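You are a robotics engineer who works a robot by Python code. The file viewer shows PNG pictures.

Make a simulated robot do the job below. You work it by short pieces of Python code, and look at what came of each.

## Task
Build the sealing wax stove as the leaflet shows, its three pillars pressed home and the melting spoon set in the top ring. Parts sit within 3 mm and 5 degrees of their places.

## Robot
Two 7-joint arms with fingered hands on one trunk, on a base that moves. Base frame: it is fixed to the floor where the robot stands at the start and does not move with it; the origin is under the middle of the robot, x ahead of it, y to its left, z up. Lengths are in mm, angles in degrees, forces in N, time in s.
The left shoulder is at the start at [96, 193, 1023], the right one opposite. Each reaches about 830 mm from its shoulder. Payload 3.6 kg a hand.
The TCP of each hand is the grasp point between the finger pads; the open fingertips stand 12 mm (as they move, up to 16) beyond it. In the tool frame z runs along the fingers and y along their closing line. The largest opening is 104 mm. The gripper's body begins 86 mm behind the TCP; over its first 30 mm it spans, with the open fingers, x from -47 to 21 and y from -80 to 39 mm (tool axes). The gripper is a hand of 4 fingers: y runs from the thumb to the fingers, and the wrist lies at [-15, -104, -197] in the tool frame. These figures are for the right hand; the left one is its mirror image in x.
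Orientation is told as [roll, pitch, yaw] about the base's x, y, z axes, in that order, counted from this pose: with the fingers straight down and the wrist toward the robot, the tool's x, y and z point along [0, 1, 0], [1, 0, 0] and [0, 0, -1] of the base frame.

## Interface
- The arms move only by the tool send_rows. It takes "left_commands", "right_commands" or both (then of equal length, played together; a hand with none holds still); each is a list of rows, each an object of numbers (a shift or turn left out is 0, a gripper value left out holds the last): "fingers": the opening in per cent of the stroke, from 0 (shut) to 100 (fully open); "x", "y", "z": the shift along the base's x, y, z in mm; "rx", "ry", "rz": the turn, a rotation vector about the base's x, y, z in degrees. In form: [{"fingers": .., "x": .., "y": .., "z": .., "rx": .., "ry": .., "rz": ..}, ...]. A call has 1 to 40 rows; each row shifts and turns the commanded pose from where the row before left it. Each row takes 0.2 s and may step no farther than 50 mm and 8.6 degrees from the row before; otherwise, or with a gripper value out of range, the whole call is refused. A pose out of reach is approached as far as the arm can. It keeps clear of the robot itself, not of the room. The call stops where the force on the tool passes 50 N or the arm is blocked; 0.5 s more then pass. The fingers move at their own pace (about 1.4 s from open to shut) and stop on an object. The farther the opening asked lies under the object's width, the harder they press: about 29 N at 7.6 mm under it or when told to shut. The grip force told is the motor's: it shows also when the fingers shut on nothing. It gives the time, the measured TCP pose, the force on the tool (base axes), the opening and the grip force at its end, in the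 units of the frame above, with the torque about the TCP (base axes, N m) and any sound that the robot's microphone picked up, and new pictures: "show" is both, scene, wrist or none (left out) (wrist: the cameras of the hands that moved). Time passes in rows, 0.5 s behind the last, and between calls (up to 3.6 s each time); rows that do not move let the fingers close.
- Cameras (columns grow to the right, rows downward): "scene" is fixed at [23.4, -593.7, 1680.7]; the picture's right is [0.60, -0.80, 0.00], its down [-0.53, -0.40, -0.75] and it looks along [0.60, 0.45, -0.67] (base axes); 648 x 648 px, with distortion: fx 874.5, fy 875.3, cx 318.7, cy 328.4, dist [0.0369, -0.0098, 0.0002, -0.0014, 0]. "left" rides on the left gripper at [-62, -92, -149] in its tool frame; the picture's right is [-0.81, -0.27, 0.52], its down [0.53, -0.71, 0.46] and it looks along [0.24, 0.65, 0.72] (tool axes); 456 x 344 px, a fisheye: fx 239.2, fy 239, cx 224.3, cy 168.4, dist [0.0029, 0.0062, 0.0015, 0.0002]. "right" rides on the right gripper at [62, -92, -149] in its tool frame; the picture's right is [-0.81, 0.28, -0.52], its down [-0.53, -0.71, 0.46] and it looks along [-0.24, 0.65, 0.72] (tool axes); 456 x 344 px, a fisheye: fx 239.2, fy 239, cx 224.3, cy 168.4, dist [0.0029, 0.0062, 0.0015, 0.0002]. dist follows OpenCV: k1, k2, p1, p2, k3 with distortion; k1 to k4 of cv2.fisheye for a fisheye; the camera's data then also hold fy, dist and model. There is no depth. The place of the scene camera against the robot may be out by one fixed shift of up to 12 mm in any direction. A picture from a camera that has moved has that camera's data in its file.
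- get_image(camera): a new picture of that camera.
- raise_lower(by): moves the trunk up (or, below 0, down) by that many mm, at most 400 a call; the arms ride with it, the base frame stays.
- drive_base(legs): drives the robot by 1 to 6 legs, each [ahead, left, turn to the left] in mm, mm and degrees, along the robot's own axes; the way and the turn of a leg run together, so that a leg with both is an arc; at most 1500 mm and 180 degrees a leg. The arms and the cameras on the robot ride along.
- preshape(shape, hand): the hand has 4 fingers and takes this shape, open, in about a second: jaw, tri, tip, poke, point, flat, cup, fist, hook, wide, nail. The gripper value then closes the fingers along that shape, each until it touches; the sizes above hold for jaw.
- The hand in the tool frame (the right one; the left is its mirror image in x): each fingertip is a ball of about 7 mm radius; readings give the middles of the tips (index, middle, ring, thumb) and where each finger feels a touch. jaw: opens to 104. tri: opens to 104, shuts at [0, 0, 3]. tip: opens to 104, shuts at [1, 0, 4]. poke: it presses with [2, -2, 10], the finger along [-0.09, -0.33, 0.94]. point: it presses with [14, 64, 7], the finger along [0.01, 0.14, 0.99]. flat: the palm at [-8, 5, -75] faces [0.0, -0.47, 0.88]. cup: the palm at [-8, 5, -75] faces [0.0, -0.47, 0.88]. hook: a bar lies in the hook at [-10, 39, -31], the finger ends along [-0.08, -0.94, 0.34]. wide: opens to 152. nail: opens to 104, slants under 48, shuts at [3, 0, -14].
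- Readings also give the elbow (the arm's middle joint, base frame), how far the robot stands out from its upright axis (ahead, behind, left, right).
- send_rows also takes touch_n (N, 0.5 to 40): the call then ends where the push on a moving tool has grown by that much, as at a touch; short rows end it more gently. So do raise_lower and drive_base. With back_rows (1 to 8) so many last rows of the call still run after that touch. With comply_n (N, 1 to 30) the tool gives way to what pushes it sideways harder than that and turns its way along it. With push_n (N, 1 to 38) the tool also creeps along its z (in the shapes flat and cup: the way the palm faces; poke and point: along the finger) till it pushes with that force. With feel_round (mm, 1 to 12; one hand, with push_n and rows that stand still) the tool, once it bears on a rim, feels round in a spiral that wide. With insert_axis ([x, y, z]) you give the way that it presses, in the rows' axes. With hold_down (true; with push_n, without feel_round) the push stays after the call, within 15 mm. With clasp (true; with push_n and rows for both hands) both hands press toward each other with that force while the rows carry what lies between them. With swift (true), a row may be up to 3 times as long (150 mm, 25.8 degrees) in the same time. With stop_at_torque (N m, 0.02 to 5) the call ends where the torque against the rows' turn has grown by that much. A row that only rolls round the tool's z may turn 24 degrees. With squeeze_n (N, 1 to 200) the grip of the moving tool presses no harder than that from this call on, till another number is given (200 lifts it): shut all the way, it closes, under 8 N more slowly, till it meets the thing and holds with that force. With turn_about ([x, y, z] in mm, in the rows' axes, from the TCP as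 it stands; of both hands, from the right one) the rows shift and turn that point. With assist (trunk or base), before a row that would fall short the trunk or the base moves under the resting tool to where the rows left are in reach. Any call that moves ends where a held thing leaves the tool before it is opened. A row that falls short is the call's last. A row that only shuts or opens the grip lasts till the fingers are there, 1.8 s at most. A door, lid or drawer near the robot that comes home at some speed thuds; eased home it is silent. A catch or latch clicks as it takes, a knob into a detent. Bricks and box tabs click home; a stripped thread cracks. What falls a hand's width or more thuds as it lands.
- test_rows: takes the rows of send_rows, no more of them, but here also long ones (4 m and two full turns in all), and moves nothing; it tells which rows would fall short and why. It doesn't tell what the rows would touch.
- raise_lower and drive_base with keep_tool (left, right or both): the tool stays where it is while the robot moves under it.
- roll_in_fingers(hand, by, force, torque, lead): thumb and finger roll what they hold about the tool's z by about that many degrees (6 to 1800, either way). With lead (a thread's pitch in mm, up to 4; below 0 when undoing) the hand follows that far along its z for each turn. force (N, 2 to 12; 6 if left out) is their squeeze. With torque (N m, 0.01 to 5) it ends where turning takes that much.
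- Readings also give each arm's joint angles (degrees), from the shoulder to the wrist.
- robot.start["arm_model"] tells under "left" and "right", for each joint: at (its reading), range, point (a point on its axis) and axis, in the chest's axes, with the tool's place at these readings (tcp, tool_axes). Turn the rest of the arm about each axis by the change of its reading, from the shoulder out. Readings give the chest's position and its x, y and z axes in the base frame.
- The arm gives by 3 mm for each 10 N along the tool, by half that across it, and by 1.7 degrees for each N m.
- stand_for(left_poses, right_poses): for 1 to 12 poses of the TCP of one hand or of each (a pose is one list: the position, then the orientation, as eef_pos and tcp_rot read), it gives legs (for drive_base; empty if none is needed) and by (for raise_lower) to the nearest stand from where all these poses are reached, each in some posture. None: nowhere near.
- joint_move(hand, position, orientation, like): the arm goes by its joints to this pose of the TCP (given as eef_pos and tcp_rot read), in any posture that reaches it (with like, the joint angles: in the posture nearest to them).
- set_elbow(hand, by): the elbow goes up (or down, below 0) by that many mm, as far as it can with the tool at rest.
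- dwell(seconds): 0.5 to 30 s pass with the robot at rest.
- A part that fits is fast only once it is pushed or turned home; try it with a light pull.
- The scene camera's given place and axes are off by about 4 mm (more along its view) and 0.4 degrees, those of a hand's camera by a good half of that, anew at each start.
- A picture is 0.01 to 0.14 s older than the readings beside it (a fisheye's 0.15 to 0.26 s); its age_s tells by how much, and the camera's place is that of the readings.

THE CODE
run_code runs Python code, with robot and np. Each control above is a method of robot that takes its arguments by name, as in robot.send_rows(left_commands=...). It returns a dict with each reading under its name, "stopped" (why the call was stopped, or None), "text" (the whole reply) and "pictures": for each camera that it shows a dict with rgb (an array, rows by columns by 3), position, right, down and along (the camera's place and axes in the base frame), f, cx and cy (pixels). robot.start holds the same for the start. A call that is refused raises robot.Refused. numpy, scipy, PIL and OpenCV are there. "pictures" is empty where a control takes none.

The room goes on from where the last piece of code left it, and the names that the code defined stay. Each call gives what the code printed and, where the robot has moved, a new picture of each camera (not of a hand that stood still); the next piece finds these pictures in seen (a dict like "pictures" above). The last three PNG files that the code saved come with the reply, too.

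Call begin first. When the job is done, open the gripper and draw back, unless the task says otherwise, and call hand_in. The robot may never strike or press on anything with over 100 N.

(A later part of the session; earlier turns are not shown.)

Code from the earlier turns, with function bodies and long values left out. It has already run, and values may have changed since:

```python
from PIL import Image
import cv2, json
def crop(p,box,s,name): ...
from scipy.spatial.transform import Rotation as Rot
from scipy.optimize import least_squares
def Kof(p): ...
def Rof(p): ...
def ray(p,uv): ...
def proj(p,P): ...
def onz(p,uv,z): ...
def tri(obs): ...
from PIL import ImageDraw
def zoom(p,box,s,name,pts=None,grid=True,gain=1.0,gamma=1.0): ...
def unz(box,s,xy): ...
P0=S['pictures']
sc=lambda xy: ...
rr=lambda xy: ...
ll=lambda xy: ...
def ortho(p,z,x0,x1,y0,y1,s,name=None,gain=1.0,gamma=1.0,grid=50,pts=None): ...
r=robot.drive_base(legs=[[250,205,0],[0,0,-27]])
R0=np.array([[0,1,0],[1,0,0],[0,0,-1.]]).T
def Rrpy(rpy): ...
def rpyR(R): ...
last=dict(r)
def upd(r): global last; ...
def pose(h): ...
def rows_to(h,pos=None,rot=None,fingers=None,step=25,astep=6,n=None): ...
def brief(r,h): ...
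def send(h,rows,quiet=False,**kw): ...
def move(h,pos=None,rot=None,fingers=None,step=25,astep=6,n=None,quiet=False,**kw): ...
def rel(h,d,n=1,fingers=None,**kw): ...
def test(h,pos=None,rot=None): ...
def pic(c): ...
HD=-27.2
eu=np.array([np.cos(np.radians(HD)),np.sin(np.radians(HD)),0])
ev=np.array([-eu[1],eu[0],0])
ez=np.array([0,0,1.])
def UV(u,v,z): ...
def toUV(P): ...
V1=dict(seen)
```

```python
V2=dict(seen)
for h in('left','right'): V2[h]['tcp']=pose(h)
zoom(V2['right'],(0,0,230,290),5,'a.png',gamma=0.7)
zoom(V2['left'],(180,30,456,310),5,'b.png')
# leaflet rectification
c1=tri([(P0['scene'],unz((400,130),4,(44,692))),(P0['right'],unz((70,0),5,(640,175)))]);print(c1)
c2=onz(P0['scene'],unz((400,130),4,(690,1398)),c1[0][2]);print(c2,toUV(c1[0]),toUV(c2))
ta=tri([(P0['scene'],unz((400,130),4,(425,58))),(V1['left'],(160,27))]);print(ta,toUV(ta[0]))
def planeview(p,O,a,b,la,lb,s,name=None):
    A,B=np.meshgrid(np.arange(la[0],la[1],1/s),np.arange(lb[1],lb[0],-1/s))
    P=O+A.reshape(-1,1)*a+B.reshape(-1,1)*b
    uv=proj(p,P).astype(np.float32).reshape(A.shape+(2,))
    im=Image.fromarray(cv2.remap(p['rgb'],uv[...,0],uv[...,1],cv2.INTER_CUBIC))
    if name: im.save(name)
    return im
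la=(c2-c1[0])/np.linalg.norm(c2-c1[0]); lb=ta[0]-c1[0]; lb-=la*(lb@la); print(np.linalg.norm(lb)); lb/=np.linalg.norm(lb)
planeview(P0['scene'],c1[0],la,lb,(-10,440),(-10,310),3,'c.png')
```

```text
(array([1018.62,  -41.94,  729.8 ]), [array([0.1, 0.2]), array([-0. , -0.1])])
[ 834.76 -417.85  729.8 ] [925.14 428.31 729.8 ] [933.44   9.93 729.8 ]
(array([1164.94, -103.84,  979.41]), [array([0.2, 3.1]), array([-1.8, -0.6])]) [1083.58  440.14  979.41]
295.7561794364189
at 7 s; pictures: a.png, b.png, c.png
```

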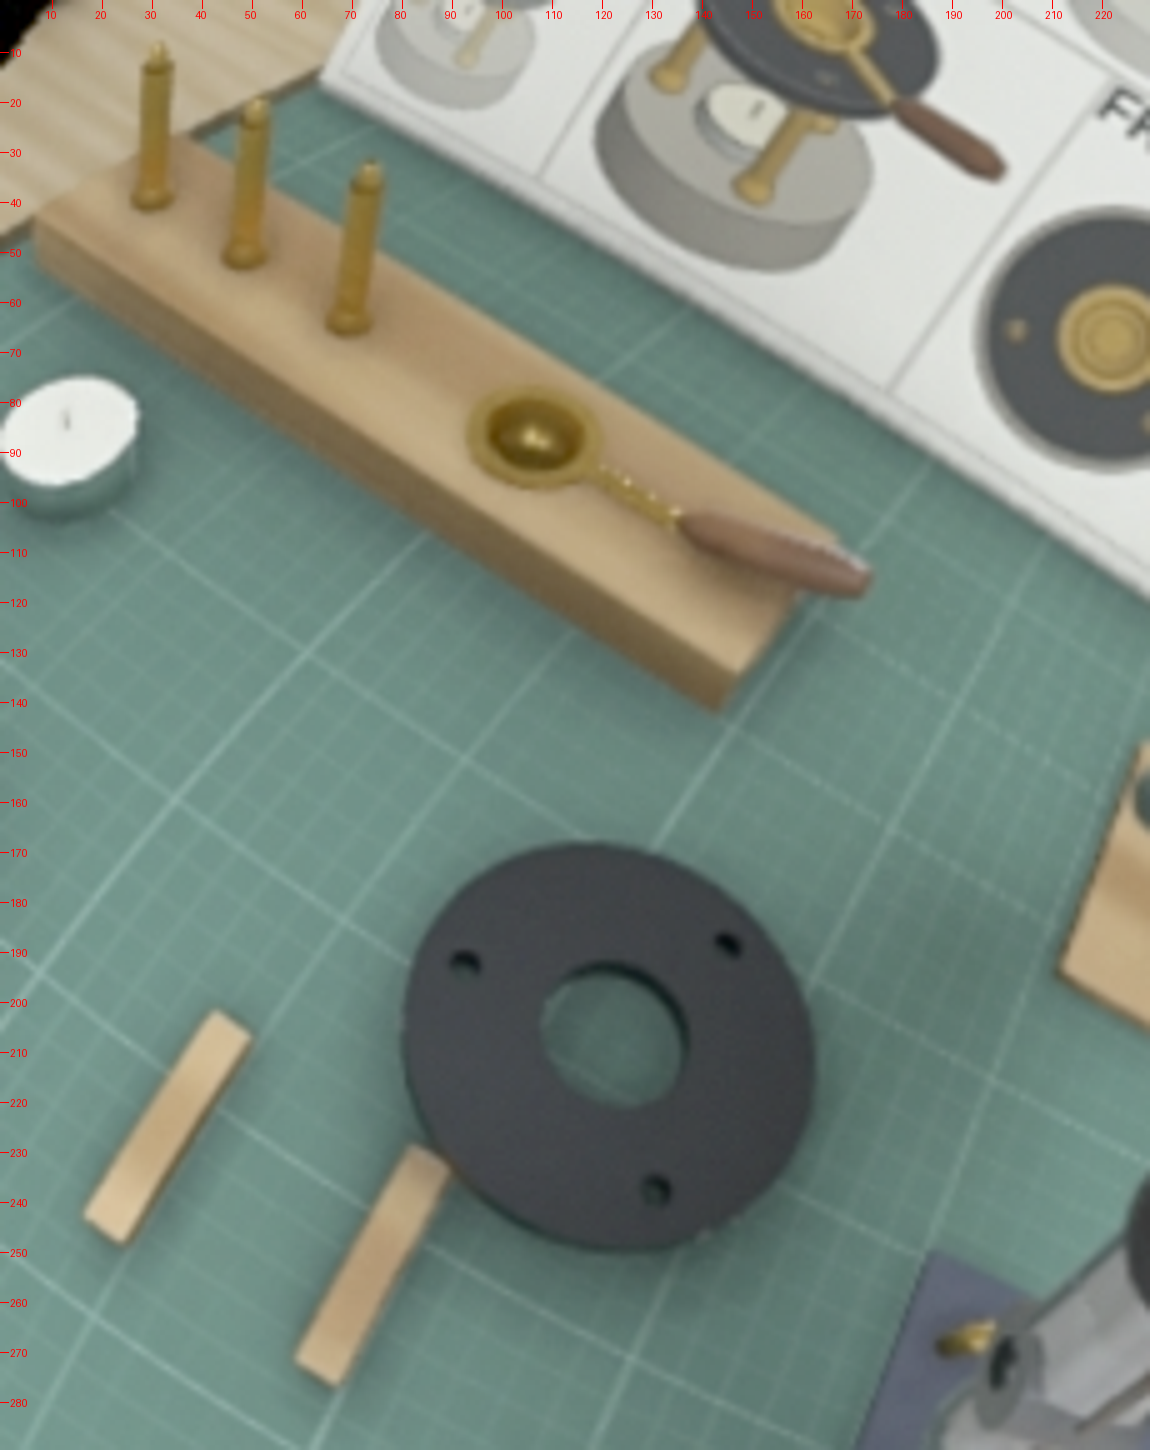

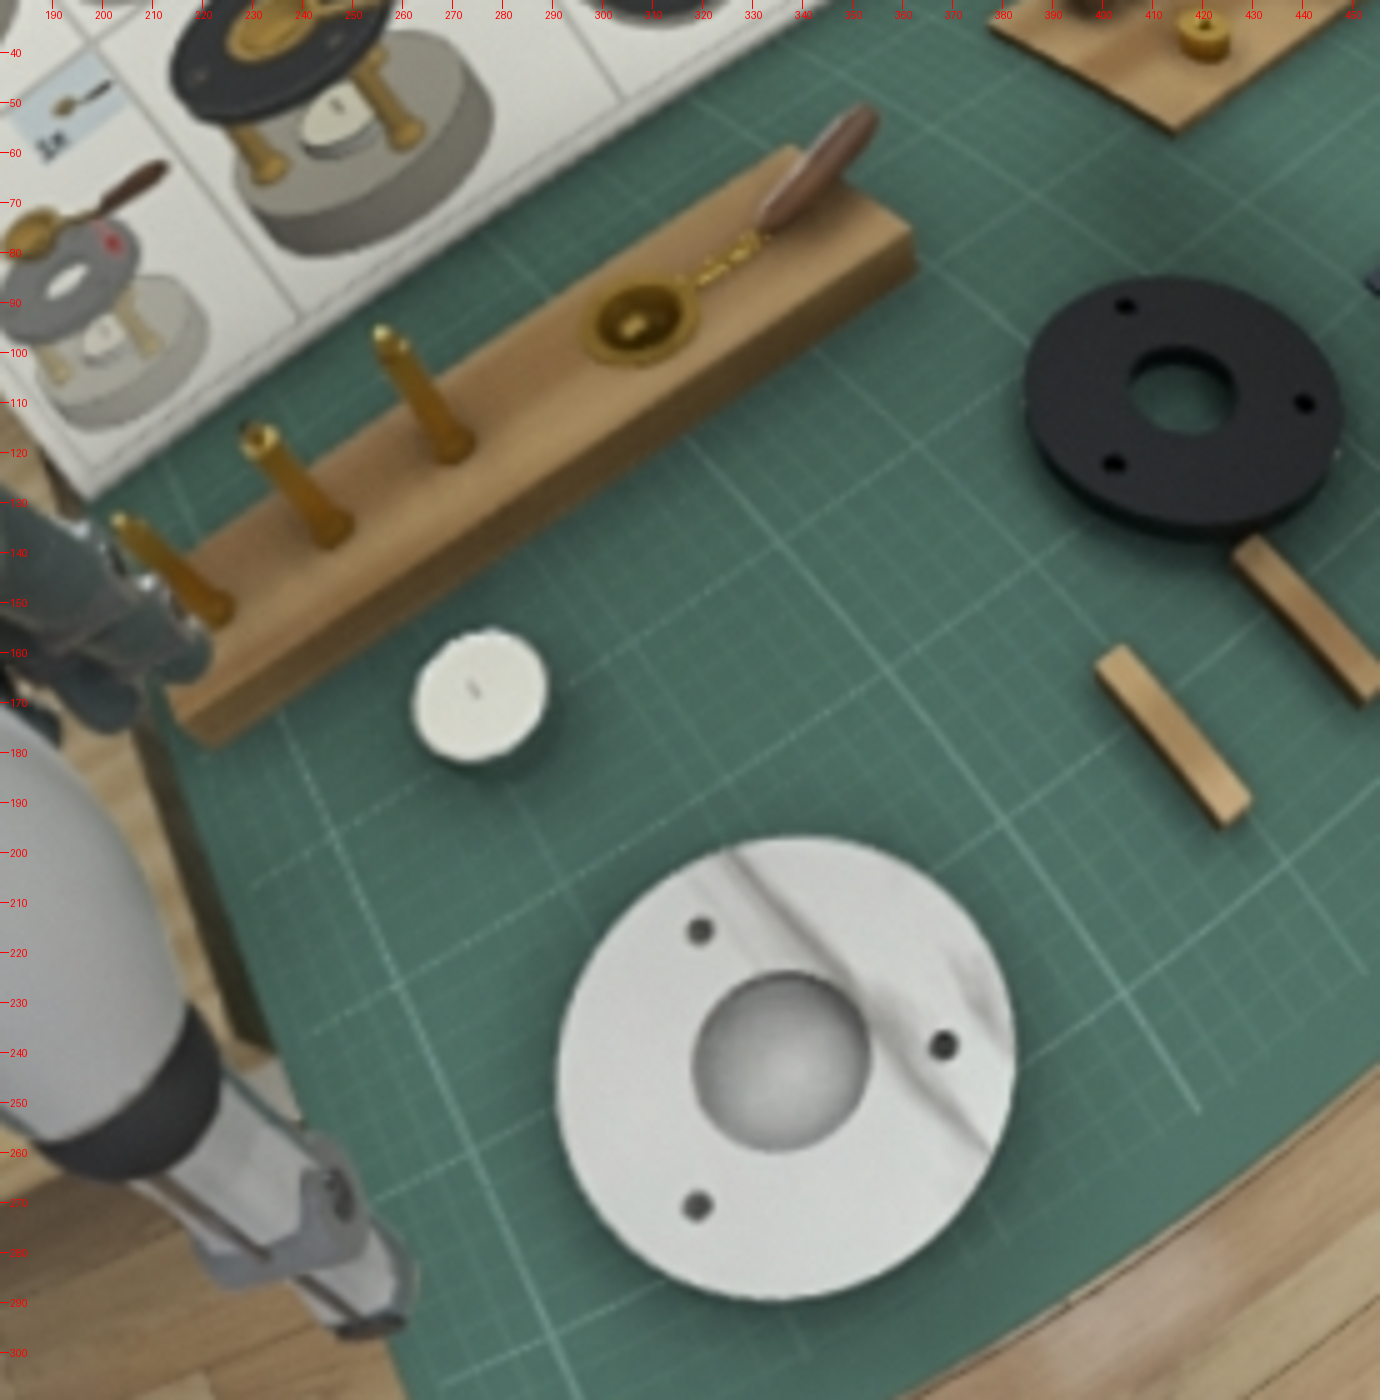

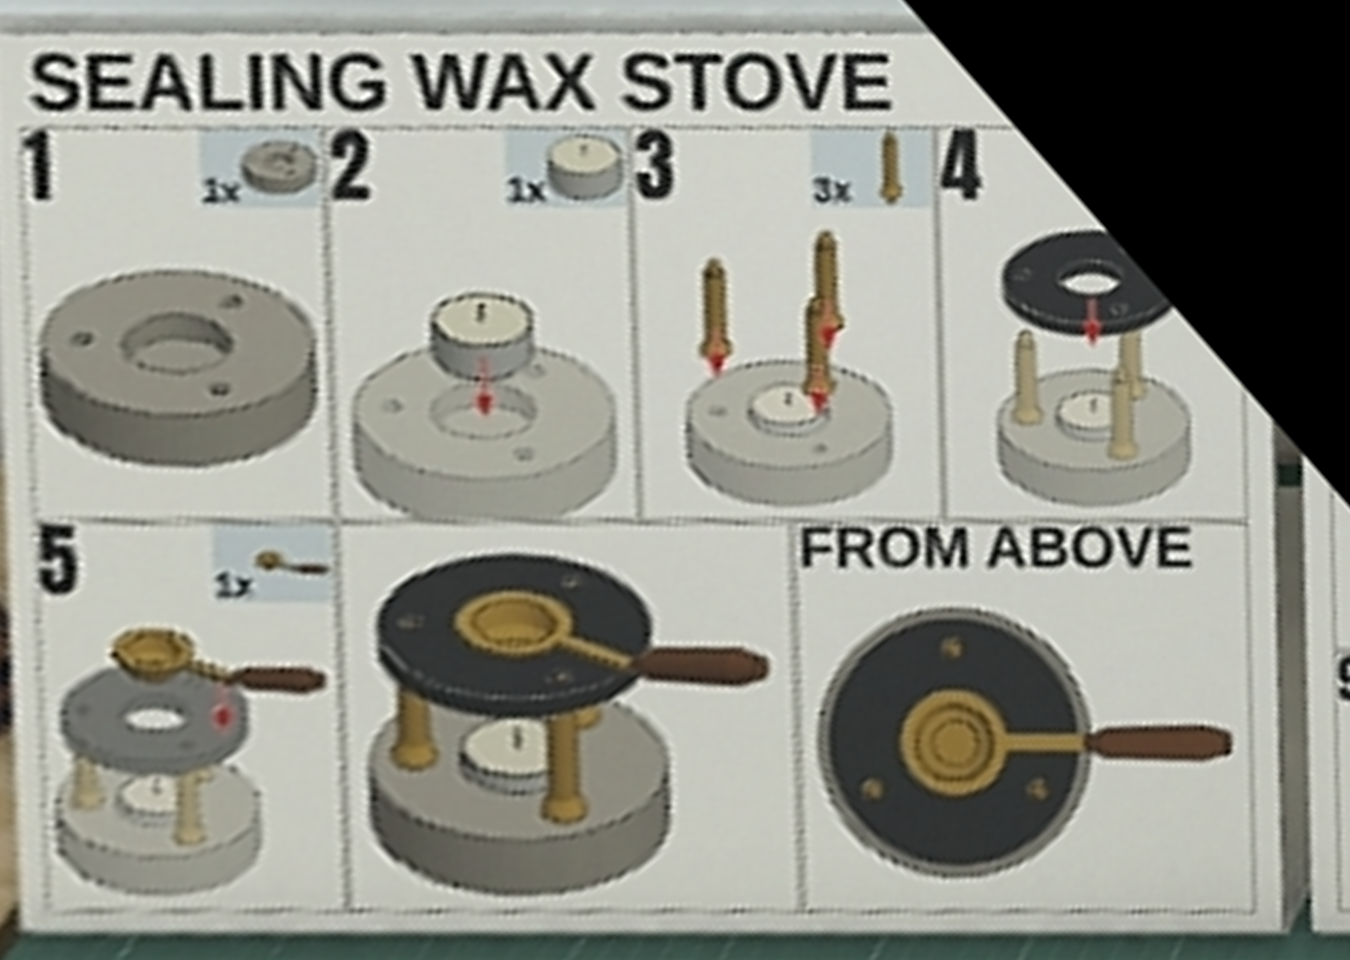

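```python
LV=[V2['left']]
def shot(h,lst):
    upd(robot.dwell(seconds=0.5))
    p=pic(h); lst.append(p); return p
for (u,v,z,rot) in [(620,370,815,[0,0,HD]),(640,340,820,[0,0,HD-35]),(640,390,820,[0,0,HD+25]),(700,420,850,[0,0,HD]),(760,420,830,[0,0,HD-15]),(600,420,830,[0,0,HD-20])]:
    move('left',UV(u,v,z),rot)
    shot('left',LV)
def sheet(ps,name,cols=3,s=1):
    ims=[Image.fromarray(p['rgb']) if isinstance(p,dict) else p for p in ps]
    w=max(i.width for i in ims);h=max(i.height for i in ims)
    out=Image.new('RGB',(w*cols,h*((len(ims)+cols-1)//cols)))
    for i,im in enumerate(ims): out.paste(im,((i%cols)*w,(i//cols)*h))
    if s!=1: out=out.resize((int(out.width*s),int(out.height*s)),Image.BICUBIC)
    out.save(name)
sheet(LV[1:],'a.png')
```

```text
t=8.4 left: pos [719.3, 46.0, 814.7] rot [0.0, 0.0, -26.8] F [0.5, -0.2, -0.5] T [0.0, -0.03, -0.02] w 103.6 gf 0.0 stopped=None left joints allow a turn about the tool's z of: [240.0, -90.0]
t=10.7 left: pos [724.8, 7.5, 820.5] rot [0.2, 0.1, -62.1] F [1.0, -0.3, 0.3] T [-0.02, 0.02, 0.0] w 103.6 gf 0.1 stopped=None left joints allow a turn about the tool's z of: [200.0, -160.0]
t=13.6 left: pos [745.3, 55.9, 821.6] rot [-0.5, -0.2, -1.9] F [-0.4, 0.0, 0.4] T [0.01, 0.01, 0.02] w 103.6 gf 0.1 stopped=None left joints allow a turn about the tool's z of: [260.0, -100.0]
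t=15.6 left: pos [817.0, 56.0, 847.6] rot [0.1, 0.0, -27.4] F [0.1, -0.5, -0.3] T [0.01, -0.01, -0.02] w 103.6 gf 0.0 stopped=None left joints allow a turn about the tool's z of: [200.0, -140.0]
t=17.1 left: pos [868.4, 24.8, 832.3] rot [0.1, 0.0, -42.2] F [0.6, -0.4, 0.5] T [-0.01, 0.03, -0.03] w 103.6 gf 0.1 stopped=None left joints allow a turn about the tool's z of: [100.0, -130.0]
t=19.4 left: pos [722.4, 97.8, 832.3] rot [0.2, 0.3, -47.2] F [-1.0, 0.2, -0.6] T [0.02, 0.03, -0.01] w 103.6 gf 0.2 stopped=None left joints allow a turn about the tool's z of: [220.0, -110.0]
at 20 s; pictures: scene, left, a.png
```

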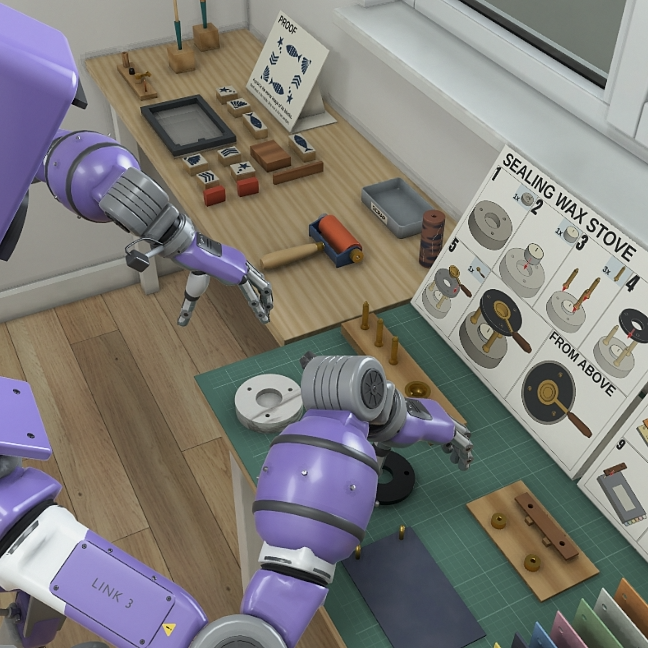

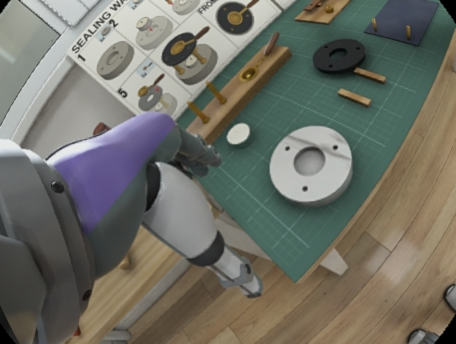

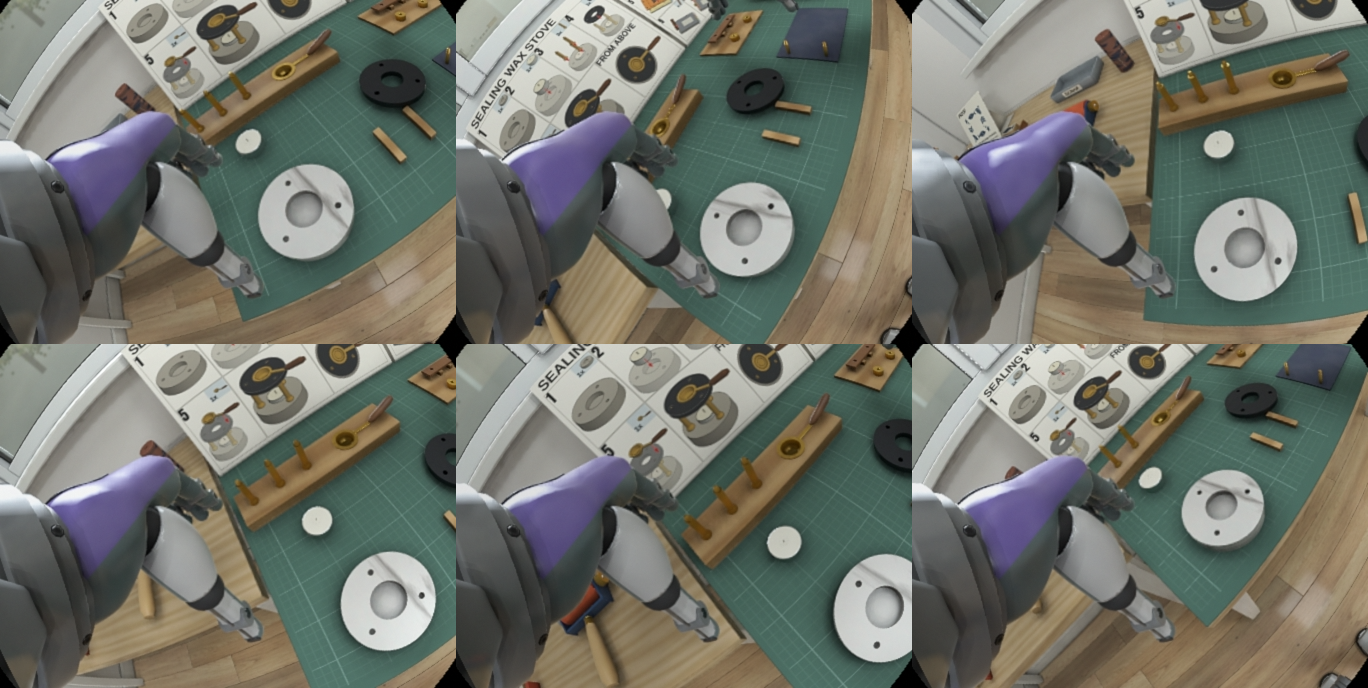

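```python
for p in LV: print(p['tcp'][0],rpyR(p['tcp'][1]),(p['position']-p['tcp'][0])@p['tcp'][1])
def gray(p): return p['rgb'].astype(float).mean(2)
def blob(p,uv,rad,dark=True):
    g=gray(p); uv=np.array(uv,float)
    Y,X=np.mgrid[:g.shape[0],:g.shape[1]]
    if not(rad*2<uv[0]<g.shape[1]-rad*2 and rad*2<uv[1]<g.shape[0]-rad*2): return None
    m=np.hypot(X-uv[0],Y-uv[1])<rad*1.6
    gs=cv2.GaussianBlur(g,(0,0),1.0)
    i=np.argmin(np.where(m,gs,999)); uv=np.array([X.ravel()[i],Y.ravel()[i]],float)
    for _ in range(5):
        d=np.hypot(X-uv[0],Y-uv[1])
        bg=np.median(g[(d>rad*1.4)&(d<rad*1.9)]); lo=g[d<rad].min()
        w=np.clip((bg-g)/(bg-lo)*1.6-0.3,0,1)*(d<rad*1.5)
        uv=np.array([(w*X).sum(),(w*Y).sum()])/w.sum()
    return uv
BH=np.array([[692.03,36.19,744.5],[728.05,-12.81,744.5],[668.22,-18.6,744.5]])
for k in range(3):
    obs=[]
    for p in LV:
        uv=blob(p,proj(p,BH[k]),3.0)
        if uv is not None: obs.append((p,uv))
    X,e=tri(obs); print(X,np.array(e).tolist())
```

```text
[761.5  37.2 848. ] [  0.    0.1 -27.5] [ -62.89  -90.75 -148.54]
[719.7  45.9 814.8] [  0.    0.1 -26.8] [ -60.75  -91.02 -149.94]
[724.8   7.6 820.4] [  0.2   0.  -62.1] [ -60.04  -92.49 -148.01]
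[745.3  55.8 821.7] [-0.5 -0.2 -2.1] [ -61.87  -90.73 -147.48]
[816.7  55.9 847.7] [  0.    0.  -27.4] [ -63.25  -92.69 -147.6 ]
[868.2  25.  832.4] [  0.1  -0.2 -42.1] [ -63.01  -92.18 -148.83]
[722.1  98.  832.6] [  0.1   0.4 -47.1] [ -61.42  -91.11 -147.07]
[698.92  34.68 742.06] [[-0.8, 2.1], [0.6, -0.0], [-0.5, 0.5], [0.8, -1.3], [-0.4, -1.0], [0.7, 0.0], [0.4, -0.4]]
[733.93 -14.34 741.81] [[-0.6, 2.1], [0.6, 0.2], [-0.6, 0.2], [0.7, -1.2], [-0.5, -1.1], [0.6, 0.1], [0.5, -0.3]]
[673.85 -19.59 743.15] [[-0.5, 2.3], [0.3, 0.0], [-0.2, -0.0], [0.4, -1.3], [-0.3, -0.7], [0.5, -0.6]]
at 20 s; pictures: none, as the robot has not moved
```

```python
CAM={'left':(np.array([-62,-92,-149.]),None),'right':(np.array([62,-92,-149.]),None)}
Rs=[Rof(p)@p['tcp'][1] for p in LV]
Rm=Rot.from_matrix(Rs).mean()
print(Rm.as_matrix())
for R_ in Rs: print((Rot.from_matrix(R_)*Rm.inv()).as_rotvec(degrees=True))
for i in range(4):
    r=upd(robot.dwell(seconds=0.5)); p=pic('left')
    print(r['left_eef_pos'],r['left_tcp_rot'],p['position'],p['along'].tolist(),r['left_joint angles'],r['chest position'],blob(p,proj(p,BH[0]),3))
print(robot.get_image(camera='left').keys())
```

```text
[[-0.81 -0.28  0.52]
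 [ 0.53 -0.71  0.46]
 [ 0.24  0.64  0.72]]
[0.04 0.03 0.03]
[-0.1  -0.05 -0.05]
[ 0.08 -0.1  -0.02]
[-0.03  0.07  0.02]
[-0.09  0.09  0.05]
[ 0.09 -0.05  0.02]
[ 0.01  0.02 -0.04]
[722.3, 98.0, 832.6] [0.1, 0.4, -47.1] [615.7 122.  980.3] [0.6152, -0.3017, -0.7284] [115.7, 58.0, -76.2, 134.7, 58.3, -76.9, 57.7] [315.3, 169.0, 1035.0] [304.82 188.42]
[722.2, 98.0, 832.6] [0.1, 0.4, -47.1] [615.7 122.  980.2] [0.6151, -0.3017, -0.7284] [115.7, 58.0, -76.2, 134.7, 58.3, -76.9, 57.7] [315.3, 169.0, 1035.0] [304.79 188.45]
[722.2, 98.0, 832.6] [0.1, 0.4, -47.1] [615.7 122.  980.2] [0.6151, -0.3018, -0.7284] [115.7, 58.0, -76.2, 134.7, 58.3, -76.9, 57.7] [315.3, 169.0, 1035.0] [304.77 188.41]
[722.2, 98.0, 832.6] [0.1, 0.4, -47.1] [615.7 122.  980.2] [0.6151, -0.3017, -0.7284] [115.7, 58.0, -76.2, 134.7, 58.3, -76.9, 57.7] [315.3, 169.0, 1035.0] [304.79 188.45]
dict_keys(['stopped', 'text', 'taken', 'pictures'])
at 22 s; pictures: scene
```

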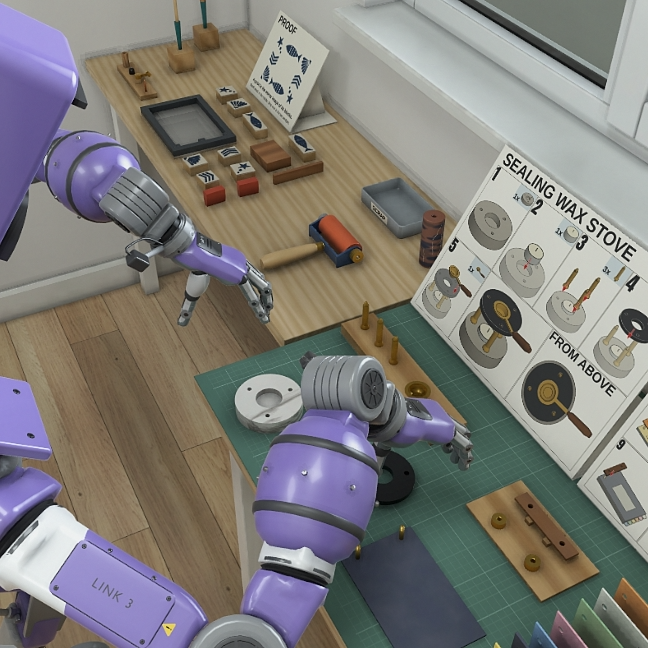

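```python
def orthoUV(p,z,u0,u1,v0,v1,s,name=None,gain=1.0,gamma=1.0,grid=50,pts=None,arr=False):
    us=np.arange(u1,u0,-1/s); vs=np.arange(v1,v0,-1/s)
    U,V=np.meshgrid(us,vs,indexing='ij')
    P=U.reshape(-1,1)*eu+V.reshape(-1,1)*ev+ez*z
    uv=proj(p,P).astype(np.float32).reshape(len(us),len(vs),2)
    a=p['rgb']
    if gain!=1.0 or gamma!=1.0: a=np.clip(255*(a/255.*gain)**gamma,0,255).astype(np.uint8)
    a=cv2.remap(a,uv[...,0],uv[...,1],cv2.INTER_CUBIC)
    if arr: return a
    im=Image.fromarray(a); d=ImageDraw.Draw(im)
    if grid:
        for x in np.arange(np.ceil(u0/grid)*grid,u1,grid):
            r=(u1-x)*s; d.line([0,r,10,r],fill=(255,0,0)); d.text((12,r-5),str(int(x)),fill=(255,0,0))
        for y in np.arange(np.ceil(v0/grid)*grid,v1,grid):
            c=(v1-y)*s; d.line([c,0,c,10],fill=(255,0,0)); d.text((c-8,12),str(int(y)),fill=(255,0,0))
    if pts is not None:
        for q in pts:
            q=toUV(q);c=(v1-q[1])*s;r=(u1-q[0])*s; d.ellipse([c-1.5,r-1.5,c+1.5,r+1.5],fill=(255,0,255))
    if name: im.save(name)
    return im
orthoUV(LV[1],720,530,930,30,450,3,'a.png',gain=1.6)
orthoUV(P0['scene'],720,530,930,30,450,3,'b.png',gain=1.6)
```

```text
at 22 s; pictures: a.png, b.png
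```

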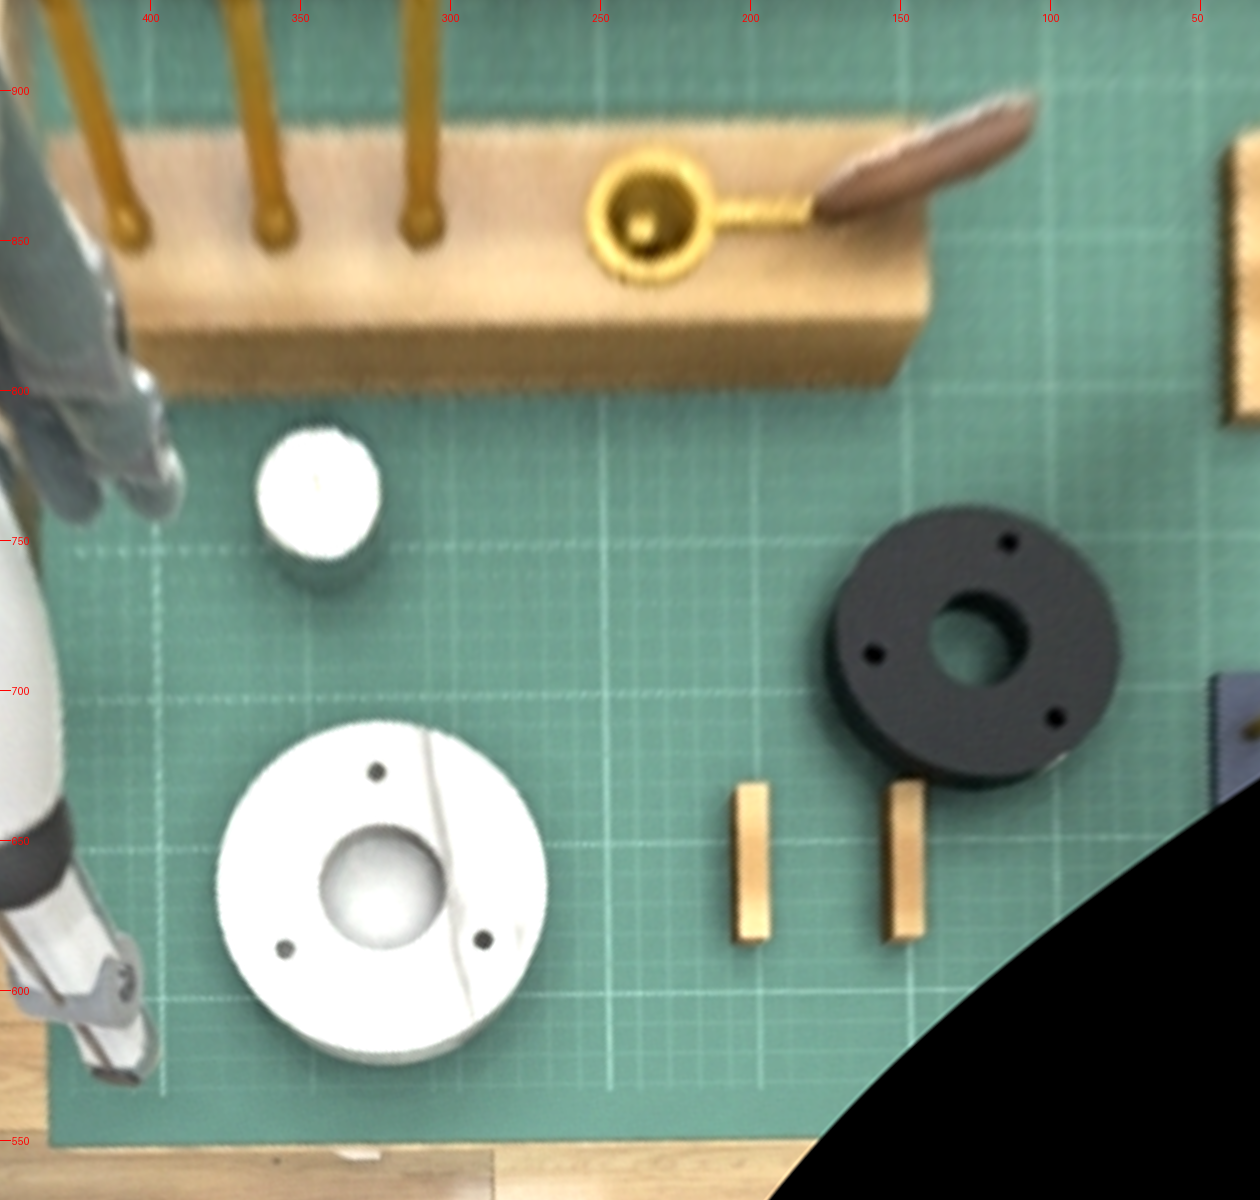

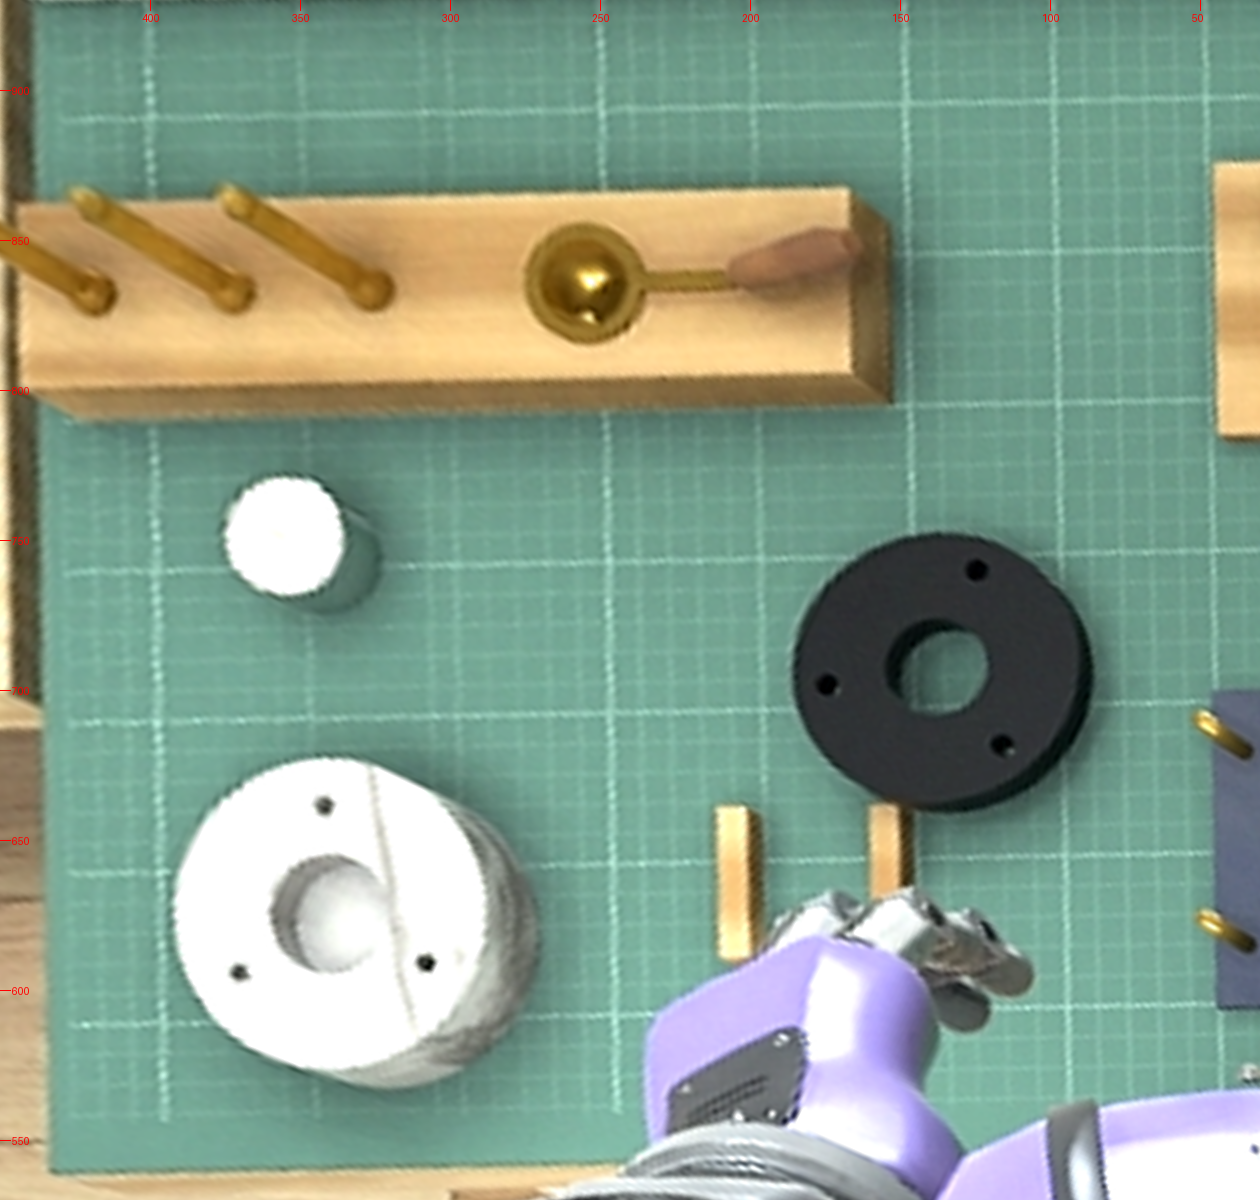

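```python
from scipy.ndimage import map_coordinates
MAT=dict(O=UV(599,247.5,720),a=HD-0.7)
def mataxes():
    a=np.radians(MAT['a']); return np.array([np.cos(a),np.sin(a),0]),np.array([-np.sin(a),np.cos(a),0])
def adj(p,x):
    q=dict(p); R=Rof(p)@Rot.from_rotvec(x[3:],degrees=True).as_matrix().T
    q['position']=p['position']+x[:3]; q['right'],q['down'],q['along']=R; return q
def gridpts(p,W=4.0):
    mu,mv=mataxes(); O=MAT['O']
    a=p['rgb'].astype(float); g=a.mean(2)
    green=((a[...,1]-a[...,0])>0.11*a[...,1])&(a[...,1]>a[...,2]+2)&(a[...,1]>45)
    segs=[]
    for i in range(0,7):
        for t in np.arange(-412.5,170,12.5)+6.25: segs.append((O+mu*50*i+mv*t,mv,mu))
    for j in range(-8,4):
        for t in np.arange(-25,320,12.5)+6.25: segs.append((O+mv*50*j+mu*t,mu,mv))
    C=np.array([s[0] for s in segs]);T=np.array([s[1] for s in segs]);N=np.array([s[2] for s in segs])
    ns=np.arange(-W-2,W+2.01,0.25); ts=np.arange(-5,5.01,1.0)
    P=C[:,None,None]+ns[None,:,None,None]*N[:,None,None]+ts[None,None,:,None]*T[:,None,None]
    uv=proj(p,P.reshape(-1,3)); ok=(uv[:,0]>2)&(uv[:,0]<g.shape[1]-3)&(uv[:,1]>2)&(uv[:,1]<g.shape[0]-3)
    uv=np.clip(uv,0,1000)
    val=map_coordinates(g,uv.T[::-1],order=3,mode='nearest').reshape(P.shape[:3]).mean(2)
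    gr=(map_coordinates(green.astype(float),uv.T[::-1],order=1)*ok).reshape(P.shape[:3]).mean((1,2))
    from scipy.ndimage import gaussian_filter1d
    out=[]
    for k in np.where(gr>0.97)[0]:
        v=gaussian_filter1d(val[k],2.0,mode='nearest'); v=v-np.polyval(np.polyfit(ns,v,1),ns)
        m=np.abs(ns)<=W; i=np.argmax(np.where(m,v,-99))
        if abs(ns[i])>=W-0.01: continue
        h=v[i]-np.median(v)
        if h<2.5 or h>60: continue
        d=0.5*(v[i-1]-v[i+1])/(v[i-1]-2*v[i]+v[i+1])*0.25
        out.append((C[k],T[k],N[k],proj(p,C[k]+N[k]*(ns[i]+d)),h))
    return out
def fitgrid(p,x0=None,verbose=True,prior=(6,1.0)):
    x=np.zeros(6) if x0 is None else np.array(x0,float)
    for W in (4.5,3,2):
        q=adj(p,x); o=gridpts(q,W)
        if len(o)<12: print('few grid pts',len(o)); return None
        C=np.array([s[0] for s in o]);T=np.array([s[1] for s in o]);U=np.array([s[3] for s in o]);w=np.clip(np.array([s[4] for s in o])/8,0.3,1.2)
        def res(x):
            q=adj(p,x);a=proj(q,C);t=proj(q,C+T)-a;t/=np.linalg.norm(t,axis=1)[:,None]
            e=(U-a)[:,0]*t[:,1]-(U-a)[:,1]*t[:,0]
            return np.r_[e*w,0.15*x[:3]/prior[0],0.15*x[3:]/prior[1]]
        s=least_squares(res,x,loss='soft_l1',f_scale=0.2); x=s.x
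    if verbose: print('grid n',len(o),'med',np.round(np.median(np.abs(s.fun[:-6])),3),'x',x)
    q=adj(p,x); q['raw']=p; q['x']=x; return q
LG=[fitgrid(p) for p in LV]
SG=fitgrid(P0['scene'],[7.5,-4,0,0,0,0],prior=(30,2))
RG=[fitgrid(p) for p in (V2['right'],V1['right'],P0['right'])]
LG0=[fitgrid(p) for p in (V1['left'],P0['left'])]
for k in range(3):
    obs=[]
    for p in LG:
        uv=blob(p,proj(p,BH[k]+[4,-1,-2]),3.0)
        if uv is not None: obs.append((p,uv))
    obs.append((SG,blob(SG,proj(SG,BH[k]+[4,-1,-2]),2.3)))
    X,e=tri(obs); print(X,np.array(e).tolist())
```

```text
grid n 193 med 0.059 x [ 3.25  1.17  2.56  0.38  0.31 -1.3 ]
grid n 185 med 0.072 x [ 2.56  0.54  1.41  0.23  0.09 -1.38]
grid n 158 med 0.054 x [ 2.57  1.79  3.37  0.12 -0.14 -1.38]
grid n 153 med 0.093 x [ 4.41 -1.3   1.7   0.16  0.37 -1.42]
grid n 180 med 0.042 x [ 5.5  -1.84  2.94  0.21  0.22 -1.5 ]
grid n 182 med 0.051 x [ 3.21 -2.48  1.79  0.17  0.03 -1.43]
grid n 154 med 0.044 x [ 3.87  0.81  3.27  0.33 -0.02 -1.37]
grid n 205 med 0.2 x [24.98  1.04 12.53  0.18  1.26 -0.66]
grid n 203 med 0.078 x [ 3.49 -0.31 -3.14 -0.09 -0.05 -1.65]
grid n 168 med 0.062 x [ 6.42  4.84 -2.92 -0.24 -0.15 -1.7 ]
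grid n 100 med 0.042 x [ 2.02 13.96  0.32 -0.59 -0.14 -1.87]
grid n 166 med 0.047 x [ 5.72  0.63  1.02  0.03  0.12 -1.44]
grid n 95 med 0.051 x [ 8.27  9.42  1.71 -0.17  0.4  -1.57]
[702.31  34.28 742.37] [[-0.1, -0.2], [-0.1, -0.2], [-0.4, -0.1], [-0.0, -0.0], [0.1, -0.2], [-0.0, -0.2], [-0.2, -0.2], [-0.9, 0.5]]
[736.4  -15.99 742.02] [[-0.1, -0.2], [-0.1, -0.1], [-0.3, -0.1], [-0.0, -0.2], [-0.1, -0.3], [-0.2, -0.3], [-0.1, -0.1], [-1.0, 0.7]]
[676.07 -20.23 742.27] [[-0.1, -0.3], [-0.2, -0.4], [-0.4, -0.3], [-0.1, -0.3], [-0.2, -0.4], [-0.2, -0.3], [-1.5, 0.8]]
at 22 s; pictures: none, as the robot has not moved
```

```python
MAT=dict(O=UV(597.5,247,718.5),a=-26.5)
LG=[fitgrid(p) for p in LV]
SG=fitgrid(P0['scene'],[7.5,-4,0,0,0,0],prior=(30,2))
RG=[fitgrid(p) for p in (V2['right'],V1['right'],P0['right'])]
LG0=[fitgrid(p) for p in (V1['left'],P0['left'])]
for k in range(3):
    obs=[]
    for p in LG:
        uv=blob(p,proj(p,BH[k]+[4,-1,-2]),3.0)
        if uv is not None: obs.append((p,uv))
    obs.append((SG,blob(SG,proj(SG,BH[k]+[4,-1,-2]),2.3)))
    X,e=tri(obs); print(X,np.array(e).tolist())
for q in LG+LG0+RG:
    p=q['raw']
    Rc=Rof(p); print(q['x'][:3]@Rc.T, q['x'][3:]@Rc.T)
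```

```text
grid n 193 med 0.058 x [-0.23  1.7   1.05  0.37  0.31  0.1 ]
grid n 186 med 0.072 x [-1.1   0.02 -0.09  0.22  0.09  0.02]
grid n 157 med 0.051 x [-1.81  1.71  1.83  0.1  -0.14  0.02]
grid n 153 med 0.093 x [ 1.61 -0.81  0.2   0.15  0.38 -0.02]
grid n 181 med 0.042 x [ 1.66  0.03  1.43  0.19  0.23 -0.1 ]
grid n 179 med 0.051 x [-0.6   0.58  0.27  0.16  0.03 -0.04]
grid n 158 med 0.043 x [-1.96  0.55  1.65  0.29 -0.02  0.01]
grid n 273 med 0.056 x [  3.61   6.58 -12.97   0.03  -0.28  -0.3 ]
grid n 202 med 0.082 x [ 4.73 -1.09 -4.64 -0.09 -0.05 -0.25]
grid n 173 med 0.065 x [ 5.75  1.11 -4.26 -0.29 -0.15 -0.33]
grid n 100 med 0.04 x [ 4.    5.42 -1.84 -0.39 -0.1  -0.47]
grid n 166 med 0.048 x [ 0.32  0.13 -0.47  0.02  0.14 -0.05]
grid n 95 med 0.046 x [ 3.5   3.16  0.5  -0.16  0.43 -0.22]
[698.47  35.96 740.4 ] [[-0.0, -0.0], [0.1, 0.0], [-0.2, 0.1], [0.0, 0.2], [0.1, -0.0], [-0.1, -0.1], [-0.0, 0.0], [-0.1, -0.0]]
[733.63 -13.41 740.52] [[-0.0, 0.0], [-0.0, 0.1], [-0.1, 0.0], [-0.0, 0.1], [0.0, -0.1], [0.0, -0.1], [0.1, -0.0], [0.0, 0.0]]
[673.36 -19.11 740.41] [[0.0, 0.0], [0.0, -0.0], [-0.0, -0.0], [-0.0, 0.1], [-0.1, -0.0], [0.1, 0.0], [-0.0, -0.0]]
[-1.4   0.97 -1.05] [-0.46  0.06  0.15]
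[ 0.71  0.49 -0.68] [-0.2  -0.02  0.13]
[ 0.34  0.42 -3.04] [-0.08 -0.12  0.1 ]
[ 0.06 -1.66  0.74] [-0.34  0.12  0.2 ]
[-1.78 -1.27  0.1 ] [-0.2   0.16  0.19]
[ 0.07  0.49 -0.73] [-0.11  0.02  0.12]
[ 0.49 -0.07 -2.57] [-0.23 -0.05  0.18]
[-0.03  0.2   0.55] [-0.07  0.13  0.04]
[-3.78 -1.06  2.66] [-0.19  0.44  0.16]
[-2.08 -1.88  6.1 ] [-0.07  0.2   0.16]
[-3.89 -3.26  5.17] [-0.    0.43  0.18]
[-4.24 -4.91  2.59] [-0.27  0.55  0.11]
at 22 s; pictures: none, as the robot has not moved
```

```python
def circ(c,r,tilt=(0,0),n=48,th=None):
    th=np.arange(n)*2*np.pi/n if th is None else th
    R=Rot.from_rotvec([tilt[0],tilt[1],0],degrees=True).as_matrix()
    d=np.stack([np.cos(th),np.sin(th),0*th],1)@R.T
    return np.array(c)+r*d,d
def edges(p,P,D,W,sign,minh=6):
    g=gray(p); ns=np.arange(-W,W+.01,0.1)
    Q=P[:,None]+ns[None,:,None]*D[:,None]
    uv=proj(p,Q.reshape(-1,3)); ok=((uv[:,0]>2)&(uv[:,0]<g.shape[1]-3)&(uv[:,1]>2)&(uv[:,1]<g.shape[0]-3)).reshape(Q.shape[:2]).all(1)
    v=map_coordinates(g,np.clip(uv,0,1000).T[::-1],order=3,mode='nearest').reshape(Q.shape[:2])
    gr=np.gradient(v,axis=1)*10; gr=np.abs(gr) if sign==0 else gr*sign
    i=gr.argmax(1); ok&=(i>1)&(i<len(ns)-2)&(gr.max(1)>minh)
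    return ok,uv.reshape(len(P),-1,2)[np.arange(len(P)),i]
def fitcircle(ps,c,r,sign,tilt=(0,0),free='xyzr',Ws=(3,2,1.5),minh=6,mask=None,n=48):
    x=np.r_[c,r,tilt].astype(float); idx=[i for i,k in enumerate('xyzrab') if k in free]
    th=np.arange(n)*2*np.pi/n
    for W in Ws:
        O=[]
        for p in ps:
            P,D=circ(x[:3],x[3],x[4:],th=th); ok,uv=edges(p,P,D,W,sign,minh)
            if mask is not None: ok&=mask(p,P,D)
            O.append((p,th[ok],uv[ok]))
        def res(y):
            z=x.copy();z[idx]=y;out=[]
            for p,t,uv in O:
                if len(t)<2: continue
                a=proj(p,circ(z[:3],z[3],z[4:],th=t)[0]);b=proj(p,circ(z[:3],z[3],z[4:],th=t+0.01)[0])-a;b/=np.linalg.norm(b,axis=1)[:,None]
                out.append((uv-a)[:,0]*b[:,1]-(uv-a)[:,1]*b[:,0])
            return np.concatenate(out)
        s=least_squares(res,x[idx],loss='cauchy',f_scale=0.3);x[idx]=s.x
    print('circle',x,'n',len(s.fun),'med',np.round(np.median(np.abs(s.fun)),2)); return x
BH=np.array([[698.47,35.96,740.45],[733.63,-13.41,740.45],[673.36,-19.11,740.45]]); BC=BH.mean(0); print(BC,toUV(BC))
ALL=LG+[SG]+RG+LG0
xb=fitcircle(LG+[SG],BC,50,-1)
xr=fitcircle(LG+[SG],BC,19.5,1)
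xt=fitcircle(LG+[SG]+RG[:2],[821,-39,735],19,-1)
RH=np.array([[696.38,-171.2,733.87],[710.9,-230.44,728.82],[652.69,-213.33,733.51]])+[5,0,-4]
for k in range(3):
    obs=[(p,blob(p,proj(p,RH[k]),2.6)) for p in [LG[0],LG[1],SG,RG[0],RG[1]]]
    X,e=tri([o for o in obs if o[1] is not None]); print(X,np.array(e).tolist()); RH[k]=X
nR=np.cross(RH[2]-RH[0],RH[1]-RH[0]);nR/=np.linalg.norm(nR);print(RH.mean(0),nR.tolist(),np.degrees(np.arccos(abs(nR[2]))))
```

```text
[701.82   1.15 740.45] [623.69 321.82 740.45]
circle [701.87   1.17 740.43  50.18   0.     0.  ] n 369 med 0.1
circle [701.83   1.2  740.39  19.57   0.     0.  ] n 376 med 0.1
circle [822.82 -38.44 733.89  19.09   0.     0.  ] n 438 med 0.19
[ 699.54 -171.72  732.13] [[-0.2, -0.0], [-0.2, -0.1], [0.1, -0.2], [-0.1, 0.7], [0.1, 0.0]]
[ 713.43 -230.65  727.48] [[-0.0, -0.1], [-0.1, -0.1], [0.2, -0.1], [-0.2, 0.3], [-0.1, 0.1]]
[ 655.52 -213.54  732.24] [[-0.2, -0.2], [-0.1, -0.2], [0.1, 0.1], [-0.5, 0.3], [0.0, 0.1]]
[ 689.5  -205.3   730.62] [0.06310647970321963, -0.06365527504160653, 0.995974687519138] 5.1426056035631325
at 22 s; pictures: none, as the robot has not moved
```

```python
def rectview(p,C,w,h,s,up=ez,gain=1.0,gamma=1.0,pts=None,name=None,grid=10):
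    # vertical plane through C facing the camera
    d=np.array(C)-p['position']; a=np.cross(d,up); a/=np.linalg.norm(a)
    A,B=np.meshgrid(np.arange(-w,w,1/s),np.arange(h[1],h[0],-1/s))
    P=np.array(C)+A.reshape(-1,1)*a+B.reshape(-1,1)*up
    uv=proj(p,P).astype(np.float32).reshape(A.shape+(2,))
    img=p['rgb']
    if gain!=1.0 or gamma!=1.0: img=np.clip(255*(img/255.*gain)**gamma,0,255).astype(np.uint8)
    im=Image.fromarray(cv2.remap(img,uv[...,0],uv[...,1],cv2.INTER_CUBIC)); dr=ImageDraw.Draw(im)
    for b in np.arange(np.ceil(h[0]/grid)*grid,h[1],grid):
        y=(h[1]-b)*s; dr.line([0,y,8,y],fill=(255,0,0)); dr.text((10,y-5),str(int(round(C[2]+b))),fill=(255,0,0))
    for t in np.arange(-(w//5)*5,w,5):
        x=(t+w)*s; dr.line([x,0,x,12 if t else 25],fill=(255,0,0))
    if name: im.save(name)
    return im
PB=np.array([[910.56,-21.45,740],[891.22,-61.59,740],[871.74,-101.69,740]])+[6.5,-0.5,0]
sheet([rectview(p,PB[k],15,(-15,70),7) for k in (1,2) for p in (SG,RG[0],LG[1],LG[3],LG[4],LG[5])],'a.png',cols=6)
ims=[]
for dz in (8,10,12):
    ims.append(zoom(SG,(245,378,295,420),9,None,pts=proj(SG,circ(BC-[0,0,dz],19.6,n=24)[0]),grid=False))
sheet(ims,'b.png')
```

```text
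at 22 s; pictures: a.png, b.png
```

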